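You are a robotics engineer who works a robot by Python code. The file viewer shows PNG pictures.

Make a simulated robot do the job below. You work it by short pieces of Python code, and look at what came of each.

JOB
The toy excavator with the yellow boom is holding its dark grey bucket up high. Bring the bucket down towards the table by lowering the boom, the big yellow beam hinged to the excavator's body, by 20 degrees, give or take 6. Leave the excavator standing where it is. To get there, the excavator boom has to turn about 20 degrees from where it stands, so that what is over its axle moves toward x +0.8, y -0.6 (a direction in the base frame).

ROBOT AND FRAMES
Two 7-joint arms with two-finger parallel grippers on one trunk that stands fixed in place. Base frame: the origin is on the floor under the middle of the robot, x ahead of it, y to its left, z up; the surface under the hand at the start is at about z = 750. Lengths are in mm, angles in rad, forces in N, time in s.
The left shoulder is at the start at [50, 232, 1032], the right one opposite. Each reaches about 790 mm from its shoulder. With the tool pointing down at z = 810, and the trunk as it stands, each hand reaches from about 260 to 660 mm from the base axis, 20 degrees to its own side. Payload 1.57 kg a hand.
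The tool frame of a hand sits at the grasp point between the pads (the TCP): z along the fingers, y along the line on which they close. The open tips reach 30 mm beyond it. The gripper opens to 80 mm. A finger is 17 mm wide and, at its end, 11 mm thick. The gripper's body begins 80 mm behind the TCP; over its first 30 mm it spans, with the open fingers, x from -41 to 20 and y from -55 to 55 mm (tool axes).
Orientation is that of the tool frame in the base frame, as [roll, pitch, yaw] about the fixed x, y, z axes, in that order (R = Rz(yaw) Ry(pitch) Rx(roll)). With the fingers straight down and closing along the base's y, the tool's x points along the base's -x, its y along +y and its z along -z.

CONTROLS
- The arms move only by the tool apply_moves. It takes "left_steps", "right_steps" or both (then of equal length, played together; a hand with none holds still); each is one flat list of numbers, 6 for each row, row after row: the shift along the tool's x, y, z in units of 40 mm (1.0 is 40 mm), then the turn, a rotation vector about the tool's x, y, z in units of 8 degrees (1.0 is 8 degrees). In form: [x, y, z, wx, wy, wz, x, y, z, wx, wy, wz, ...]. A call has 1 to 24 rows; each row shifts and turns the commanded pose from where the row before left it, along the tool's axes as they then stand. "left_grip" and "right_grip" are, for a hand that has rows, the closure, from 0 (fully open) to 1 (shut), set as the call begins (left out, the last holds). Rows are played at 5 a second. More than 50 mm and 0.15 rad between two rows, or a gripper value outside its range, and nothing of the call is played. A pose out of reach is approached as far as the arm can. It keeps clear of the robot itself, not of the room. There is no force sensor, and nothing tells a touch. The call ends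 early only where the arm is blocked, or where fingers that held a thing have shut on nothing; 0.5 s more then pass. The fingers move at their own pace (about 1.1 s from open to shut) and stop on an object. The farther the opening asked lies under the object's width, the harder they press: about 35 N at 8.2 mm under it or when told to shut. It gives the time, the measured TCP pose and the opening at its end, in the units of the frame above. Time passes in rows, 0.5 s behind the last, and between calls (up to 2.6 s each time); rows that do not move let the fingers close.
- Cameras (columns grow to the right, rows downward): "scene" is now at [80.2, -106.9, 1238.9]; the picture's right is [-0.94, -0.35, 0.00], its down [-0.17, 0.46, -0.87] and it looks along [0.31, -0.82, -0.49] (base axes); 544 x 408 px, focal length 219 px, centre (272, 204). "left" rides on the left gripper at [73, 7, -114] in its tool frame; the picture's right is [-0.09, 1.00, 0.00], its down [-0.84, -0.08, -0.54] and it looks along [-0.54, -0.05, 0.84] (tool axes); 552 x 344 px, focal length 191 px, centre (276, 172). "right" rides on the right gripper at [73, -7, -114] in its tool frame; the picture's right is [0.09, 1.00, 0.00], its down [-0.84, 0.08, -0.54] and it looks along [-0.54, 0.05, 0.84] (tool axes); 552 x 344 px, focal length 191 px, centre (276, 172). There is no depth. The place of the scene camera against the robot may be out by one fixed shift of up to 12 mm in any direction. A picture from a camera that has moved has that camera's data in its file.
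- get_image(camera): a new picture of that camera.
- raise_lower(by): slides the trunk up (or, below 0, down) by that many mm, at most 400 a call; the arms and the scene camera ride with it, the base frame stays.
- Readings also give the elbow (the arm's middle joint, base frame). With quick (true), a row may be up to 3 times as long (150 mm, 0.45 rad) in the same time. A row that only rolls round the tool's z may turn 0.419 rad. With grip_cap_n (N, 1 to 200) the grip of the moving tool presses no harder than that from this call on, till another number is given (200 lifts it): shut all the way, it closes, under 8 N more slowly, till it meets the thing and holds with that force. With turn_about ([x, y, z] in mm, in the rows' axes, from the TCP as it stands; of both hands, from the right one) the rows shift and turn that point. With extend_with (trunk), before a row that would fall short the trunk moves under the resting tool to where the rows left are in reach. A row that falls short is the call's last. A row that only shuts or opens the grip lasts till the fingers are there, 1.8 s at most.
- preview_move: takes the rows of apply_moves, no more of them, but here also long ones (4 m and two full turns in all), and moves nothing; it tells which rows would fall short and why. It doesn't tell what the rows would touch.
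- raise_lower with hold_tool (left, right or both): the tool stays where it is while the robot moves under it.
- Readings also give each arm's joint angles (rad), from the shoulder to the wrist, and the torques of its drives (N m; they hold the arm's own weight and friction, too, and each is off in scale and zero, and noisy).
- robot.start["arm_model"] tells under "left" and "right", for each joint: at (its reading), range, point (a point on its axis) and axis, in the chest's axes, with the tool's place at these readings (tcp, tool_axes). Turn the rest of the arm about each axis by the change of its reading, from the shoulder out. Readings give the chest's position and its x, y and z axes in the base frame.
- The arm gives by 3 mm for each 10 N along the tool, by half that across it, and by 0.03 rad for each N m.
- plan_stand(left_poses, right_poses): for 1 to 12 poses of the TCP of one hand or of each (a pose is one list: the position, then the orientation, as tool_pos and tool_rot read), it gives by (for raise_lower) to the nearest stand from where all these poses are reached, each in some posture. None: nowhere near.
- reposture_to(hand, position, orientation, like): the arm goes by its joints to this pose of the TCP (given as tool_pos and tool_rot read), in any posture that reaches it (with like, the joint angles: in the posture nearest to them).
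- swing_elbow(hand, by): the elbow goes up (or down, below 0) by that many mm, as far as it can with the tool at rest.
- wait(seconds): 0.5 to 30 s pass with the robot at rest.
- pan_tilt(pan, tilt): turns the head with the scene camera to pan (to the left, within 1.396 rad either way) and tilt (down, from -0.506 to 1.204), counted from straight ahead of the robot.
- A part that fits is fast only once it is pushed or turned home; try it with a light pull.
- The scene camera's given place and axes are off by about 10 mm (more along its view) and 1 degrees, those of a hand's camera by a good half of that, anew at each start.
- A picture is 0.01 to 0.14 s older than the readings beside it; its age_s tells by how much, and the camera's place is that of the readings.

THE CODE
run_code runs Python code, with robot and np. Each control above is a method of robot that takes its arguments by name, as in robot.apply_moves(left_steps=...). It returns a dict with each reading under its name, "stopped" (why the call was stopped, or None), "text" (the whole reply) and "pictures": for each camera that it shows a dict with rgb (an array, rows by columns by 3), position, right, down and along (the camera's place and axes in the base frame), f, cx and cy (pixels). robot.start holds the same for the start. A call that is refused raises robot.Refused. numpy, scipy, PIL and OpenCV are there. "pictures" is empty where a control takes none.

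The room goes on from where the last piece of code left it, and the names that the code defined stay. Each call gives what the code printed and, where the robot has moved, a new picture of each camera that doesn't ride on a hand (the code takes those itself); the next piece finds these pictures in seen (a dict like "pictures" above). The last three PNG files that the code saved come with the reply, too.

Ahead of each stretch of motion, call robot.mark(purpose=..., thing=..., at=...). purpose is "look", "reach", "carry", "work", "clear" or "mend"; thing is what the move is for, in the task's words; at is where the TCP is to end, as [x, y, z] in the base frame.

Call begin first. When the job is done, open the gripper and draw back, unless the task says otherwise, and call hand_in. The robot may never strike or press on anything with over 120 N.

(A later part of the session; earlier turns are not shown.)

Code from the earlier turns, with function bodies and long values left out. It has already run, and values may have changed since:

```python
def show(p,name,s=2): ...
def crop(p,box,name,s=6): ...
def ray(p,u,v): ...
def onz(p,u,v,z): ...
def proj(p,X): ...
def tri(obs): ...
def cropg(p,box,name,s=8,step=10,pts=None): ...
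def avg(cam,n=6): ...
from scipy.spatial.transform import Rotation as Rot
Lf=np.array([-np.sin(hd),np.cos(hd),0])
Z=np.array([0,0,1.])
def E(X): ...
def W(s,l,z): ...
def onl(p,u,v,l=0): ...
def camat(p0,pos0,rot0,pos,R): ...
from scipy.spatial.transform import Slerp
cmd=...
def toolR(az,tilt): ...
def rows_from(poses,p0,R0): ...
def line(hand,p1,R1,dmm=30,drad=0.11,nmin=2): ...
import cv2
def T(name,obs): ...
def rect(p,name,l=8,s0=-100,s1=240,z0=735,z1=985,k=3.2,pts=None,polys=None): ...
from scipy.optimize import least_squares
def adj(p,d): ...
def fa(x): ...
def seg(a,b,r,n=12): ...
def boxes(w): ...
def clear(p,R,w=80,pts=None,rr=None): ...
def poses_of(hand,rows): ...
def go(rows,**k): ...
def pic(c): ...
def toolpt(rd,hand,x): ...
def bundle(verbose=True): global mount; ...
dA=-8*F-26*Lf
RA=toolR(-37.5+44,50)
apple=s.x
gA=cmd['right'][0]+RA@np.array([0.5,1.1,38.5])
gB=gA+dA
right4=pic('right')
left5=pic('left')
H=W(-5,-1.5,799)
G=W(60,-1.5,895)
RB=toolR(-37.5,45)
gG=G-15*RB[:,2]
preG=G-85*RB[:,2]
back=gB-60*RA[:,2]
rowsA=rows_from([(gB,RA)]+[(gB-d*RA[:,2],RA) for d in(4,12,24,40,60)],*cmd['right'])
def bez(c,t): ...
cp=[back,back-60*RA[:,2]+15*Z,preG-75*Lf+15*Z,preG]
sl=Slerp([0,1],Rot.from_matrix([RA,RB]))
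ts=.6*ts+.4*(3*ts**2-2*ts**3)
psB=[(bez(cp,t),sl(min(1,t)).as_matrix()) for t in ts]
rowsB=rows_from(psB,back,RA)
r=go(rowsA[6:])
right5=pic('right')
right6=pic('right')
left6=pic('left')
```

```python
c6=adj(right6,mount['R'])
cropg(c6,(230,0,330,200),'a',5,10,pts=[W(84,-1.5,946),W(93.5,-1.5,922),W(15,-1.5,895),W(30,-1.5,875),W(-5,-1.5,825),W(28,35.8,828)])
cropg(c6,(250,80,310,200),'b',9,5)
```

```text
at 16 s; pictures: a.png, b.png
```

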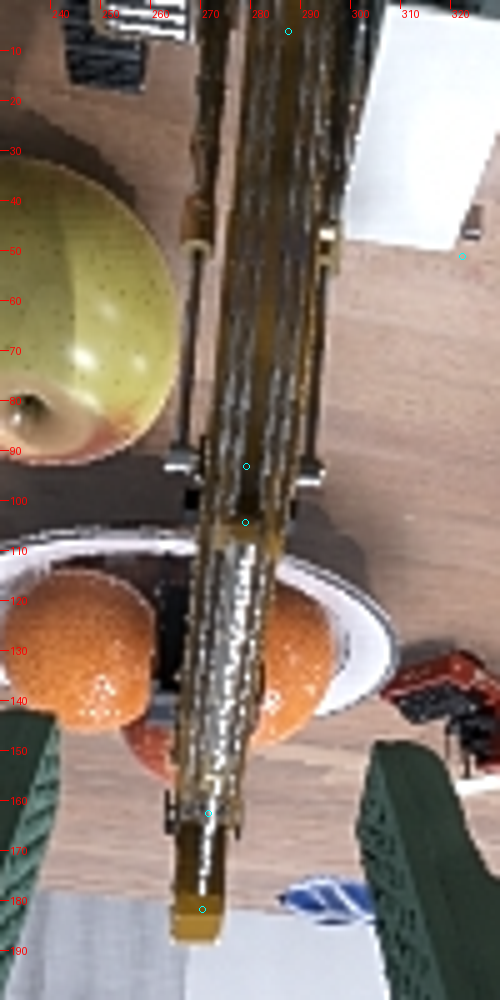

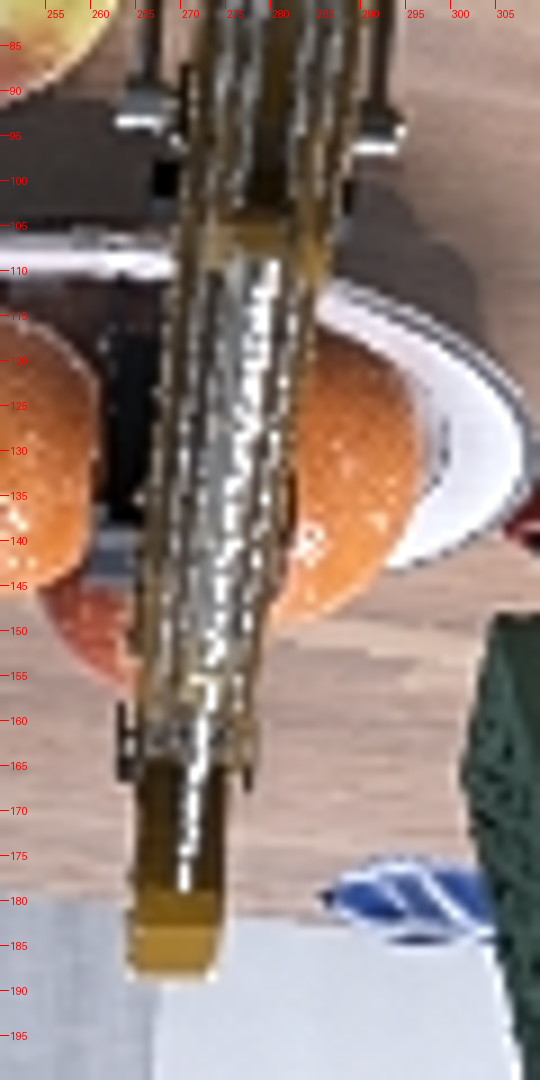

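```python
G=W(60,-2.8,895.5);gG=G-15*RB[:,2]
robot.mark(purpose="reach",thing="excavator boom",at=gG.tolist())
rd7=go(line('right',gG,RB,dmm=15))
right7=pic('right');left7=pic('left');c7=adj(right7,mount['R'])
cropg(c7,(200,60,350,280),'a',4,10,pts=[W(84,-2.3,946),W(93.5,-2.3,922),W(30,-2.3,875),toolpt(rd7,'right',(0,0,15))]);rect(adj(left7,mount['L']),'b',l=6);
```

```text
stopped None cmd [ 49.39  -2.8  906.11] meas [ 50.55  -2.3  905.  ] rot err [-0.25 -0.09 -0.16] w 43.5
[1.874, -0.08, 1.874, 1.494, 1.915, 0.789, 2.112] [13.21, -1.72, -5.45, -1.62, 0.34, -0.45, -0.04] elbow [332.7, -226.5, 1114.9] chest [0.9, -0.3, 1034.3]
at 18 s; pictures: scene, a.png, b.png
```

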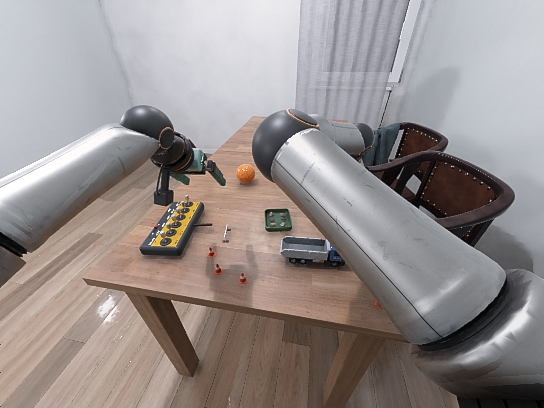

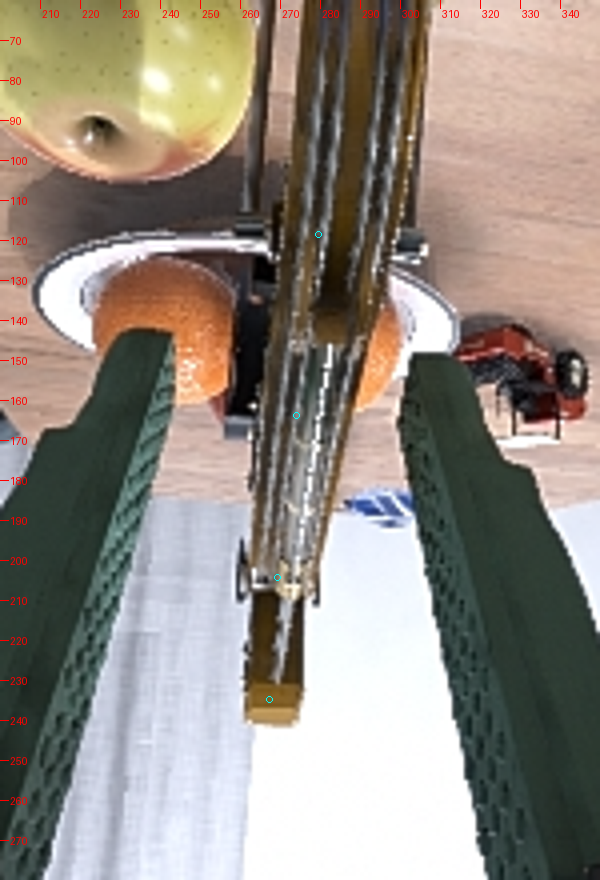

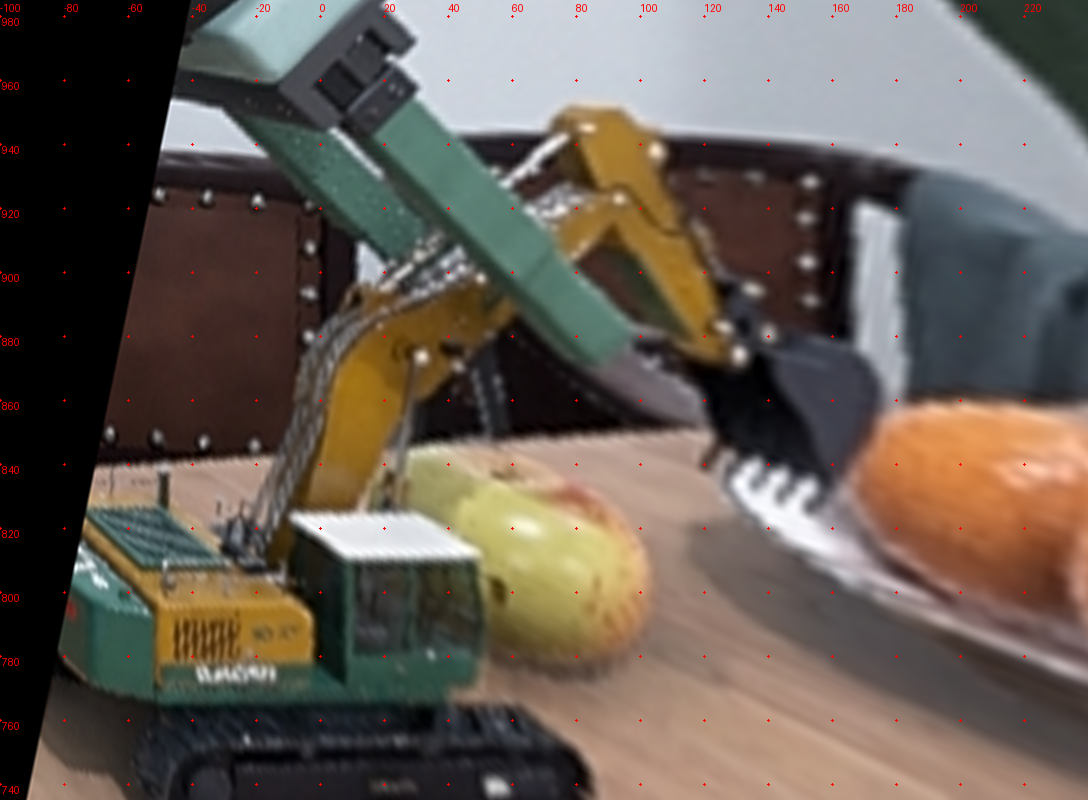

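```python
gG=gG+0.9*Lf
def arc(a):
    M=Rot.from_rotvec(Lf*np.radians(a)).as_matrix(); return H+M@(gG-H),M@RB
print(E(arc(20)[0]))
robot.mark(purpose="work",thing="excavator boom",at=arc(20)[0].tolist())
r=go(rows_from([(gG,RB)]*4,*cmd['right']),right_grip=1.0,grip_cap_n=10); rd8=r
left8=pic('left');right8=pic('right')
if 8<r['right_gripper_width']<22:
    rd9=go(rows_from([arc(a) for a in(0.8,2,3.3,4.7,6)],*cmd['right']))
left9=pic('left');right9=pic('right')
rect(adj(left8,mount['L']),'a',l=6);rect(adj(left9,mount['L']),'b',l=6);show(right9,'c',2)
```

```text
[ 82.75  -1.9  881.04]
stopped None cmd [ 49.39  -1.9  906.11] meas [ 50.28  -1.63 906.4 ] rot err [-0.   -0.09 -0.04] w 13.0
[1.874, -0.084, 1.874, 1.496, 1.911, 0.787, 2.117] [13.39, -0.89, -6.03, -1.7, 0.27, -0.67, 0.0] elbow [333.4, -223.9, 1116.0] chest [0.9, -0.3, 1034.3]
stopped None cmd [ 60.29  -1.9  899.83] meas [ 60.01  -2.48 900.3 ] rot err [0.2  0.04 0.14] w 13.0
[1.848, -0.016, 1.843, 1.335, 1.716, 0.853, 2.328] [13.29, -0.99, -5.08, -2.09, 0.07, -0.48, 0.0] elbow [332.7, -245.1, 1107.9] chest [0.7, -0.2, 1034.4]
at 23 s; pictures: scene, a.png, b.png, c.png
```

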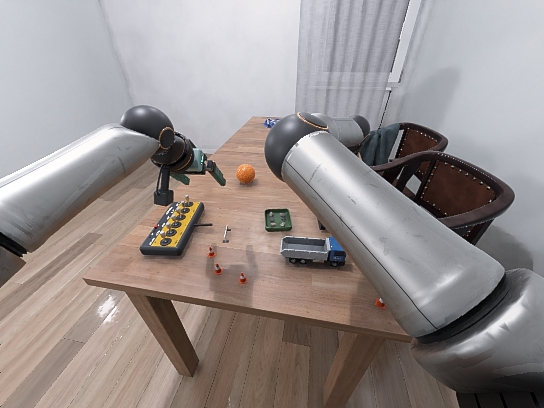

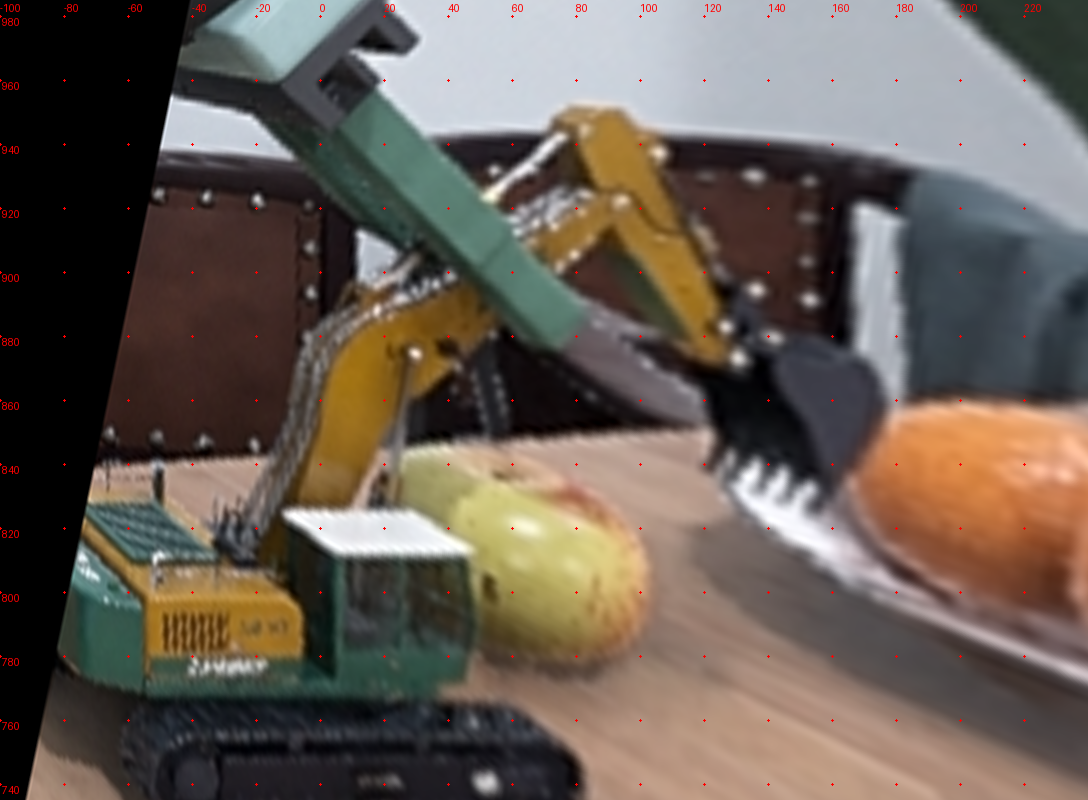

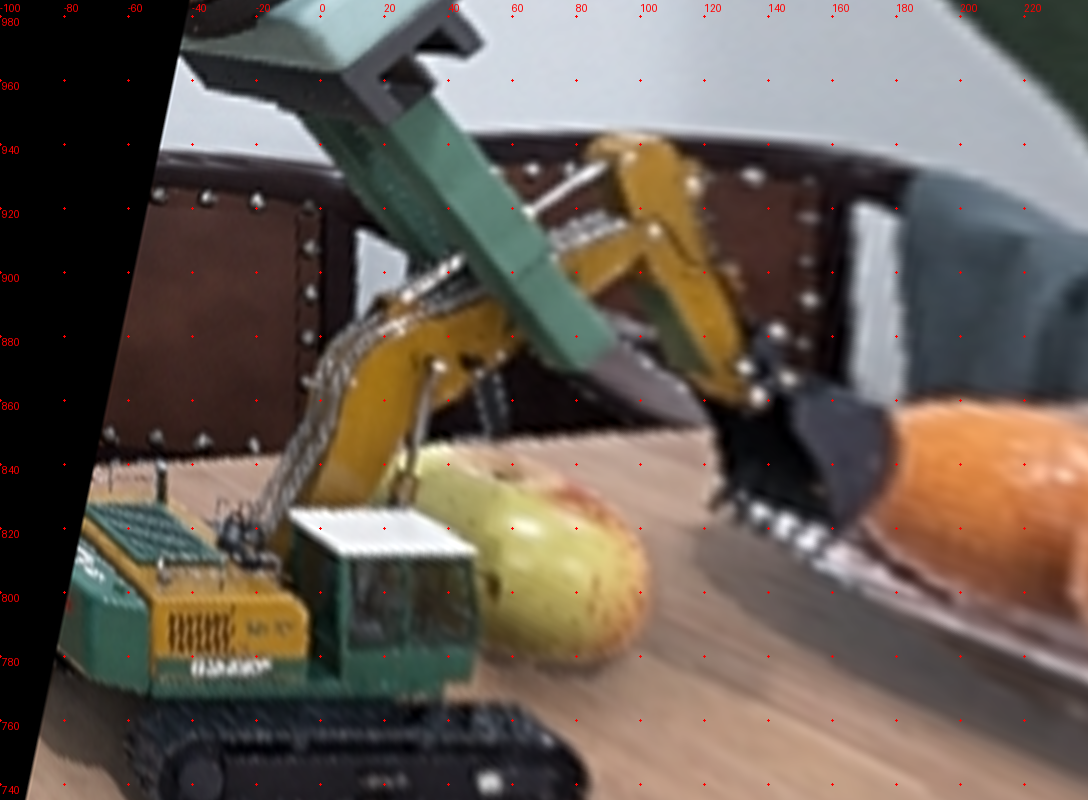

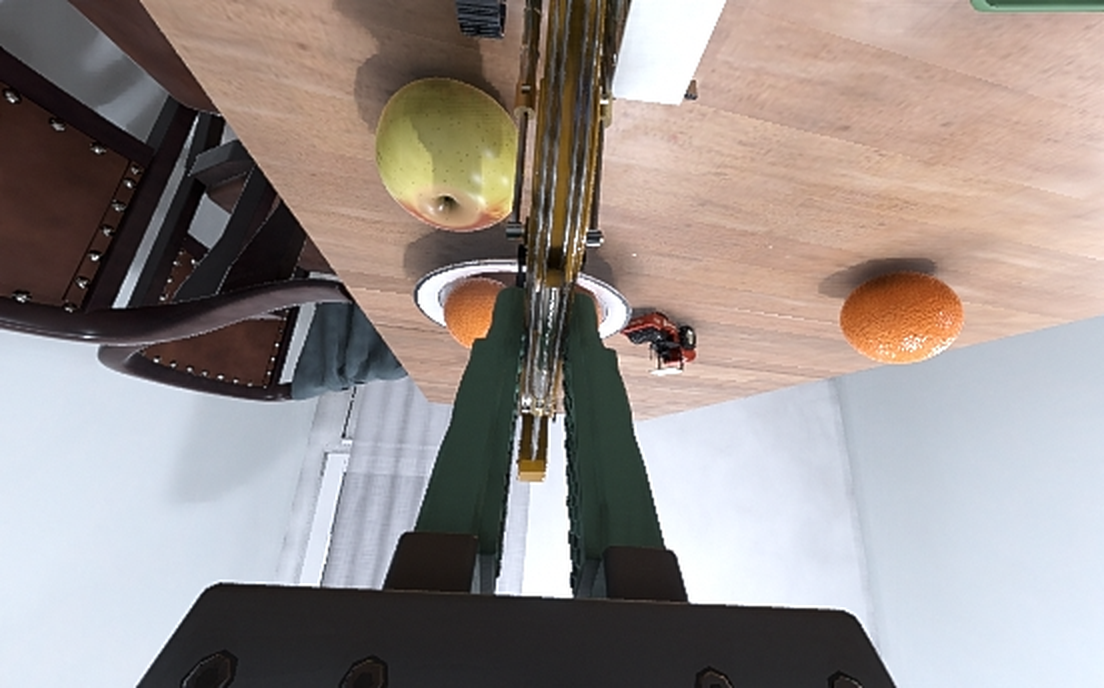

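```python
robot.mark(purpose="work",thing="excavator boom",at=arc(20)[0].tolist())
rd10=go(rows_from([arc(a) for a in(7.2,8.8,10.5,12.2,14,15.7,17.4,19,20)],*cmd['right']))
left10=pic('left');right10=pic('right')
rect(adj(left10,mount['L']),'a',l=6);show(right10,'b',2)
```

```text
stopped None cmd [ 82.75  -1.9  881.04] meas [ 81.76  -0.92 881.5 ] rot err [0.1  0.02 0.26] w 13.0
[1.754, 0.216, 1.77, 0.836, 1.449, 1.112, 2.73] [13.6, -1.54, -3.35, -0.85, -0.07, -0.42, -0.04] elbow [328.4, -314.3, 1080.8] chest [0.8, -0.2, 1034.3]
at 25 s; pictures: scene, a.png, b.png
```

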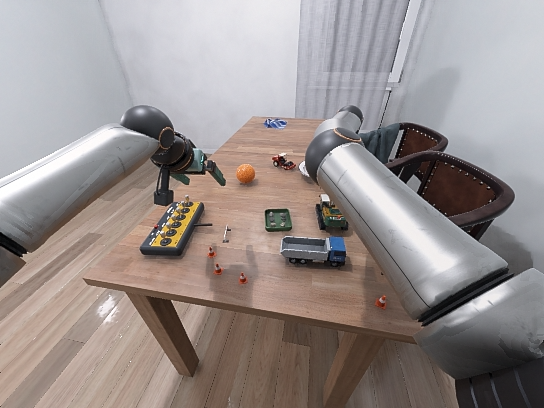

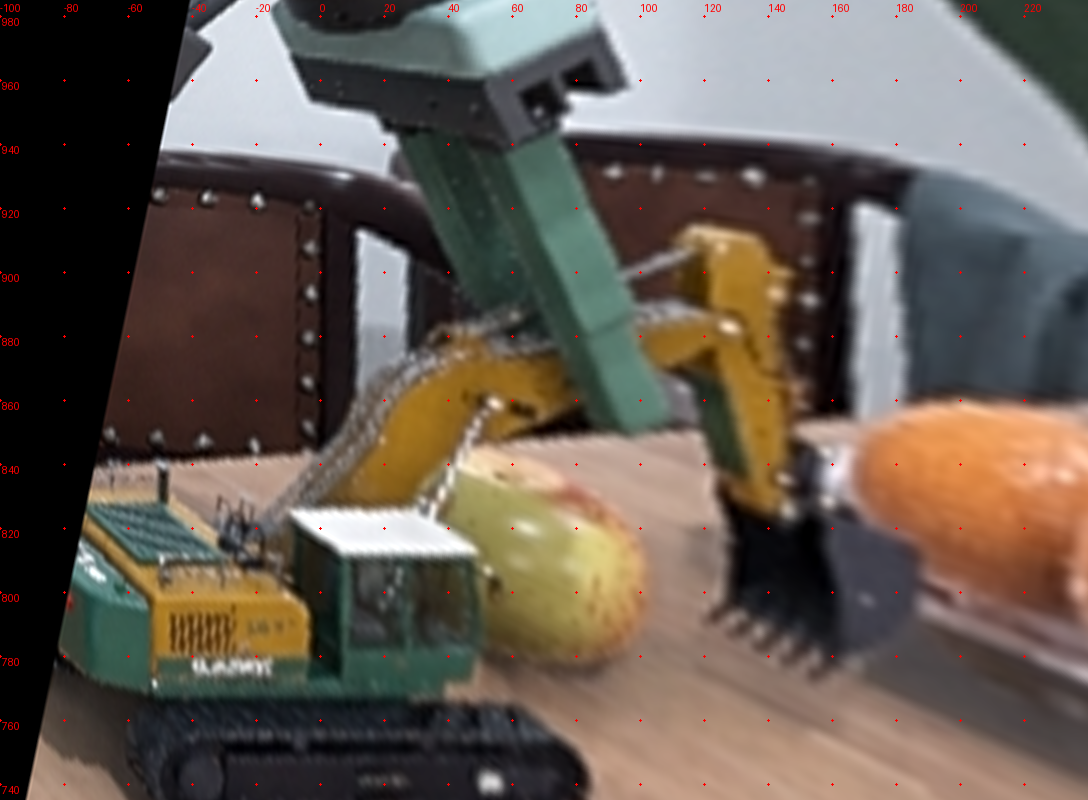

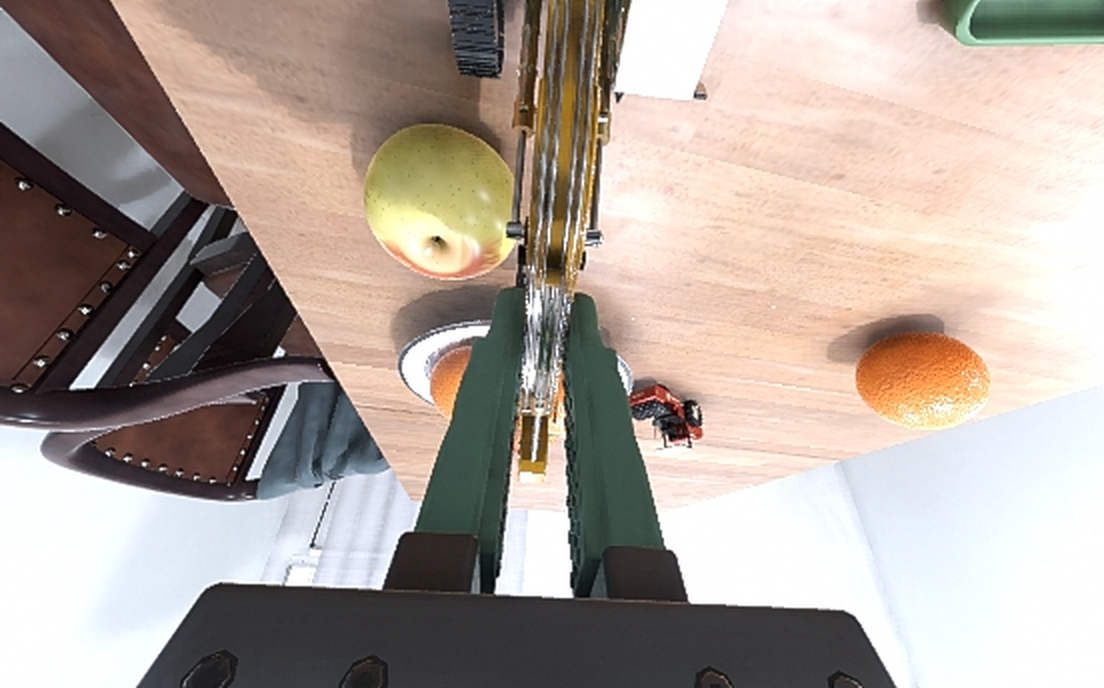

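```python
pE,RE=cmd['right'];out=pE-110*RE[:,2]
robot.mark(purpose="clear",thing="excavator boom",at=out.tolist())
r=go([0]*6,right_grip=0.5)
assert r['right_gripper_width']>30
rd11=go(line('right',out,RE,dmm=20),right_grip=0.0)
left11=pic('left');right11=pic('right')
a0=rect(adj(left6,mount['L']),'a',l=6);a1=rect(adj(left11,mount['L']),'b',l=6);show(right11,'c',2)
```

```text
stopped None cmd [ 82.75  -1.9  881.04] meas [ 81.66  -1.12 881.3 ] rot err [0.1  0.02 0.26] w 40.1
[1.754, 0.216, 1.77, 0.838, 1.449, 1.112, 2.73] [14.38, -2.17, -3.96, -1.31, 0.0, -0.47, 0.0] elbow [328.4, -314.3, 1080.8] chest [0.8, -0.3, 1034.3]
stopped None cmd [ 36.26  -1.9  980.74] meas [ 35.88  -1.59 980.4 ] rot err [-0.08 -0.1  -0.1 ] w 80.0
[1.96, 0.061, 1.67, 1.089, 1.384, 1.26, 2.621] [13.62, -2.94, -4.7, -1.71, -0.01, -0.31, 0.0] elbow [324.2, -270.7, 1143.1] chest [0.7, -0.3, 1034.3]
at 27 s; pictures: scene, a.png, b.png, c.png
```

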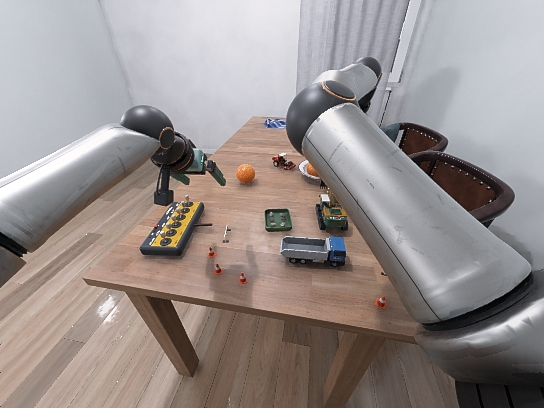

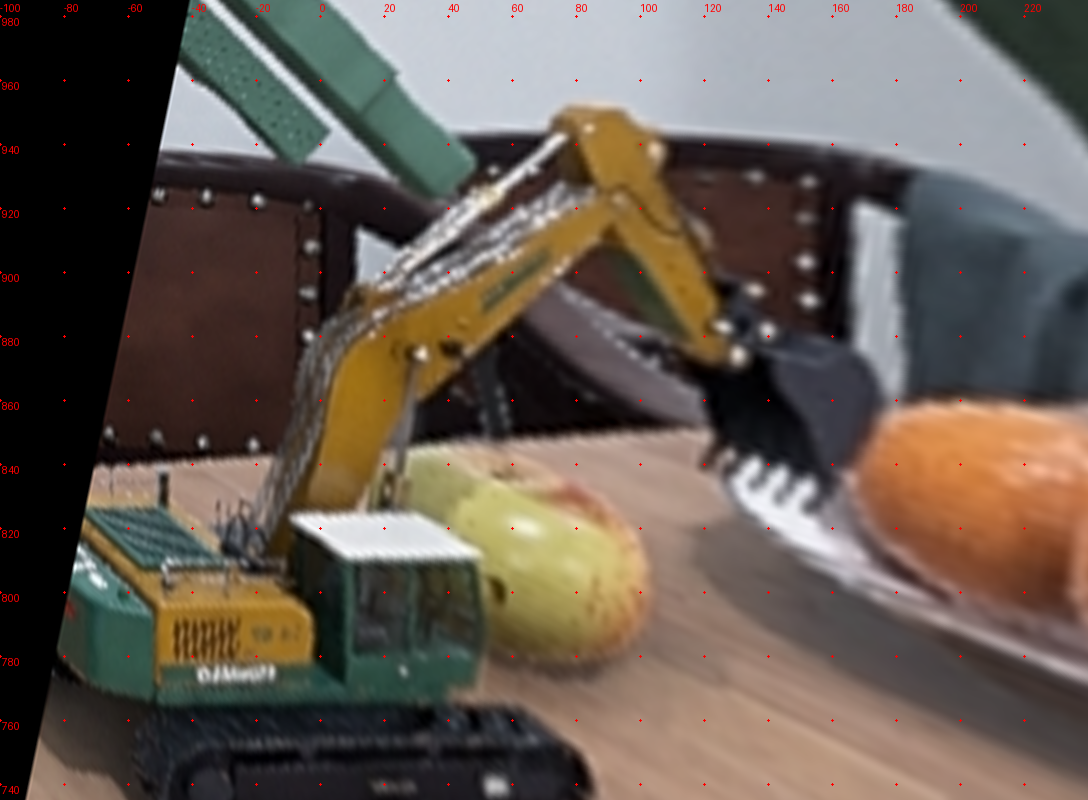

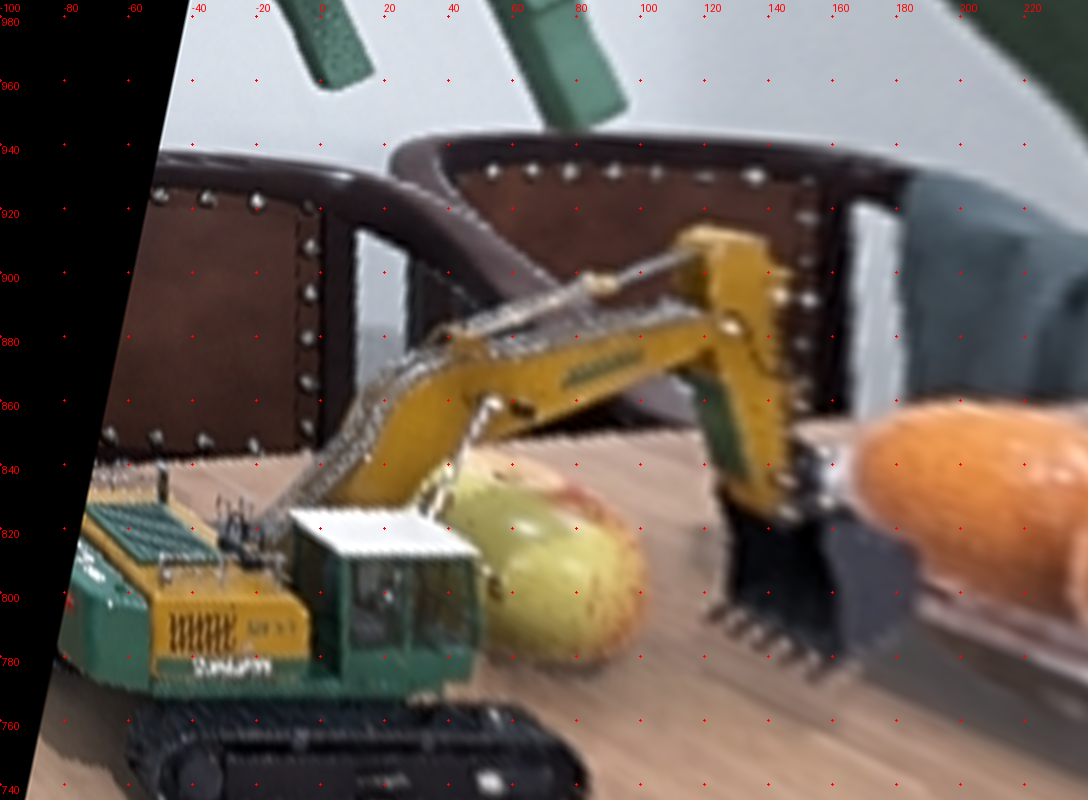

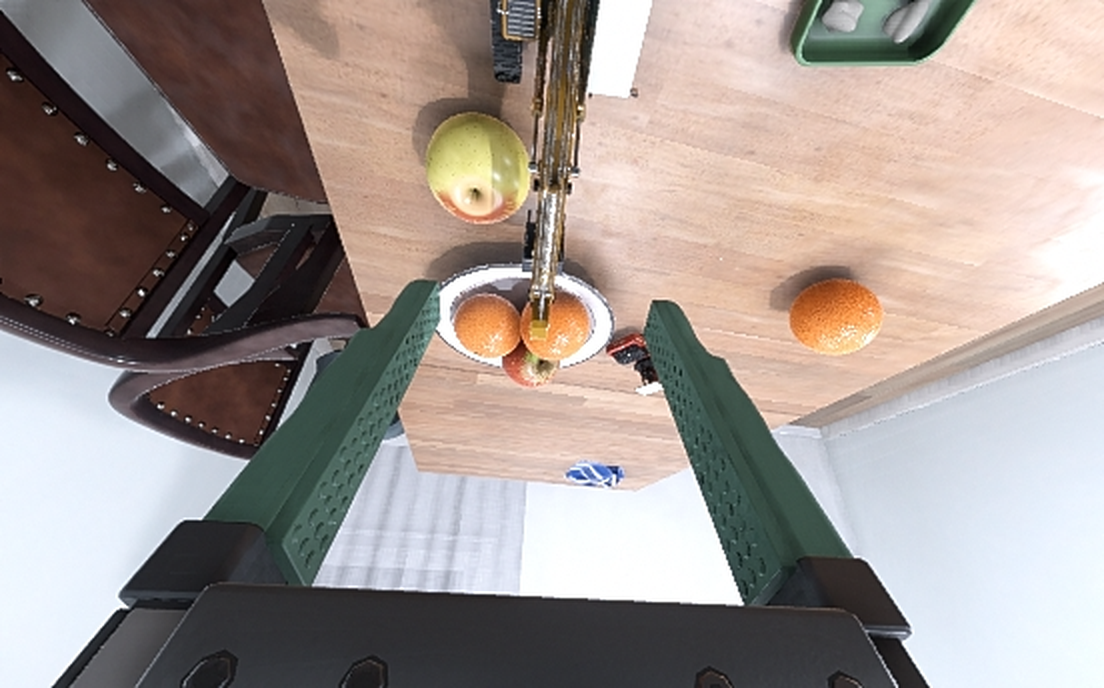

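```python
robot.wait(seconds=3)
left12=pic('left');a2=rect(adj(left12,mount['L']),'a',l=6)
def ym(a):
    a=a.astype(float);m=np.clip((a[...,1]-a[...,2]-25)/50,0,1)*np.clip((a[...,0]-a[...,1]-15)/15,0,1);return cv2.GaussianBlur(m.astype('f4'),(0,0),3)
from scipy.ndimage import map_coordinates
m0=ym(a0);yy,xx=np.nonzero(cv2.dilate((m0>.3).astype('u1'),np.ones((15,15)))); k=(xx>290)&(xx<760)&(yy<430);yy,xx=yy[k][::5],xx[k][::5]
hx,hy=95*3.2,(985-799)*3.2
for a in(a1,a2):
    m=ym(a)
    def f(x):
        c,s=np.cos(np.radians(x[0])),np.sin(np.radians(x[0]));dx,dy=xx-hx,yy-hy
        return map_coordinates(m,[hy+x[2]+s*dx+c*dy,hx+x[1]+c*dx-s*dy],order=1,output=float)-m0[yy,xx]
    print('boom turn, hinge shift mm',least_squares(f,[18,1,1],diff_step=1e-2).x/[1,3.2,3.2])
c11=adj(right11,mount['R']);X,res=tri([(c11,239,84),(adj(right5,mount['R']),272.5,125)]);print('apple',E(X),np.linalg.norm((X-apple[:3])[:2]),res)
```

```text
boom turn, hinge shift mm [19.88 -1.43 -0.83]
boom turn, hinge shift mm [19.63 -1.33 -0.56]
apple [112.09 -59.69 779.  ] 29.26137520466211 [array([-0.1,  0.2]), array([ 0.2, -0.1])]
at 30 s; pictures: scene, a.png
```

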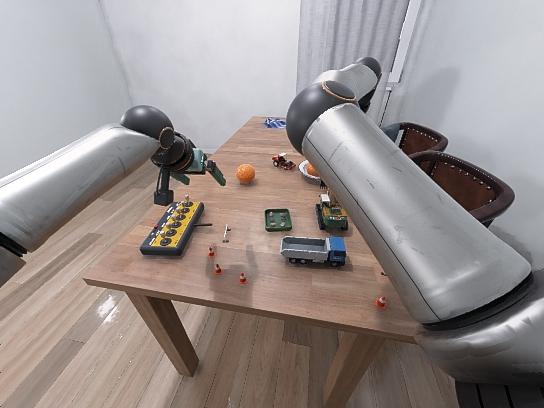

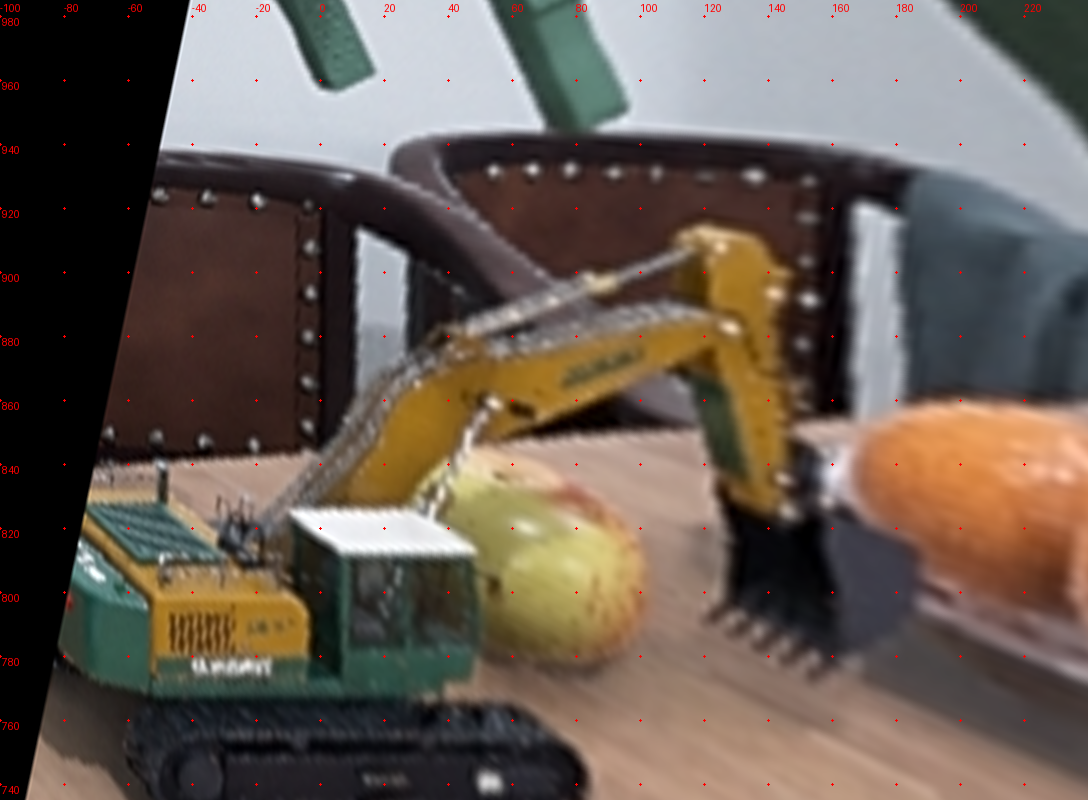

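Request:
hand_in()

```text
Handed in.
```

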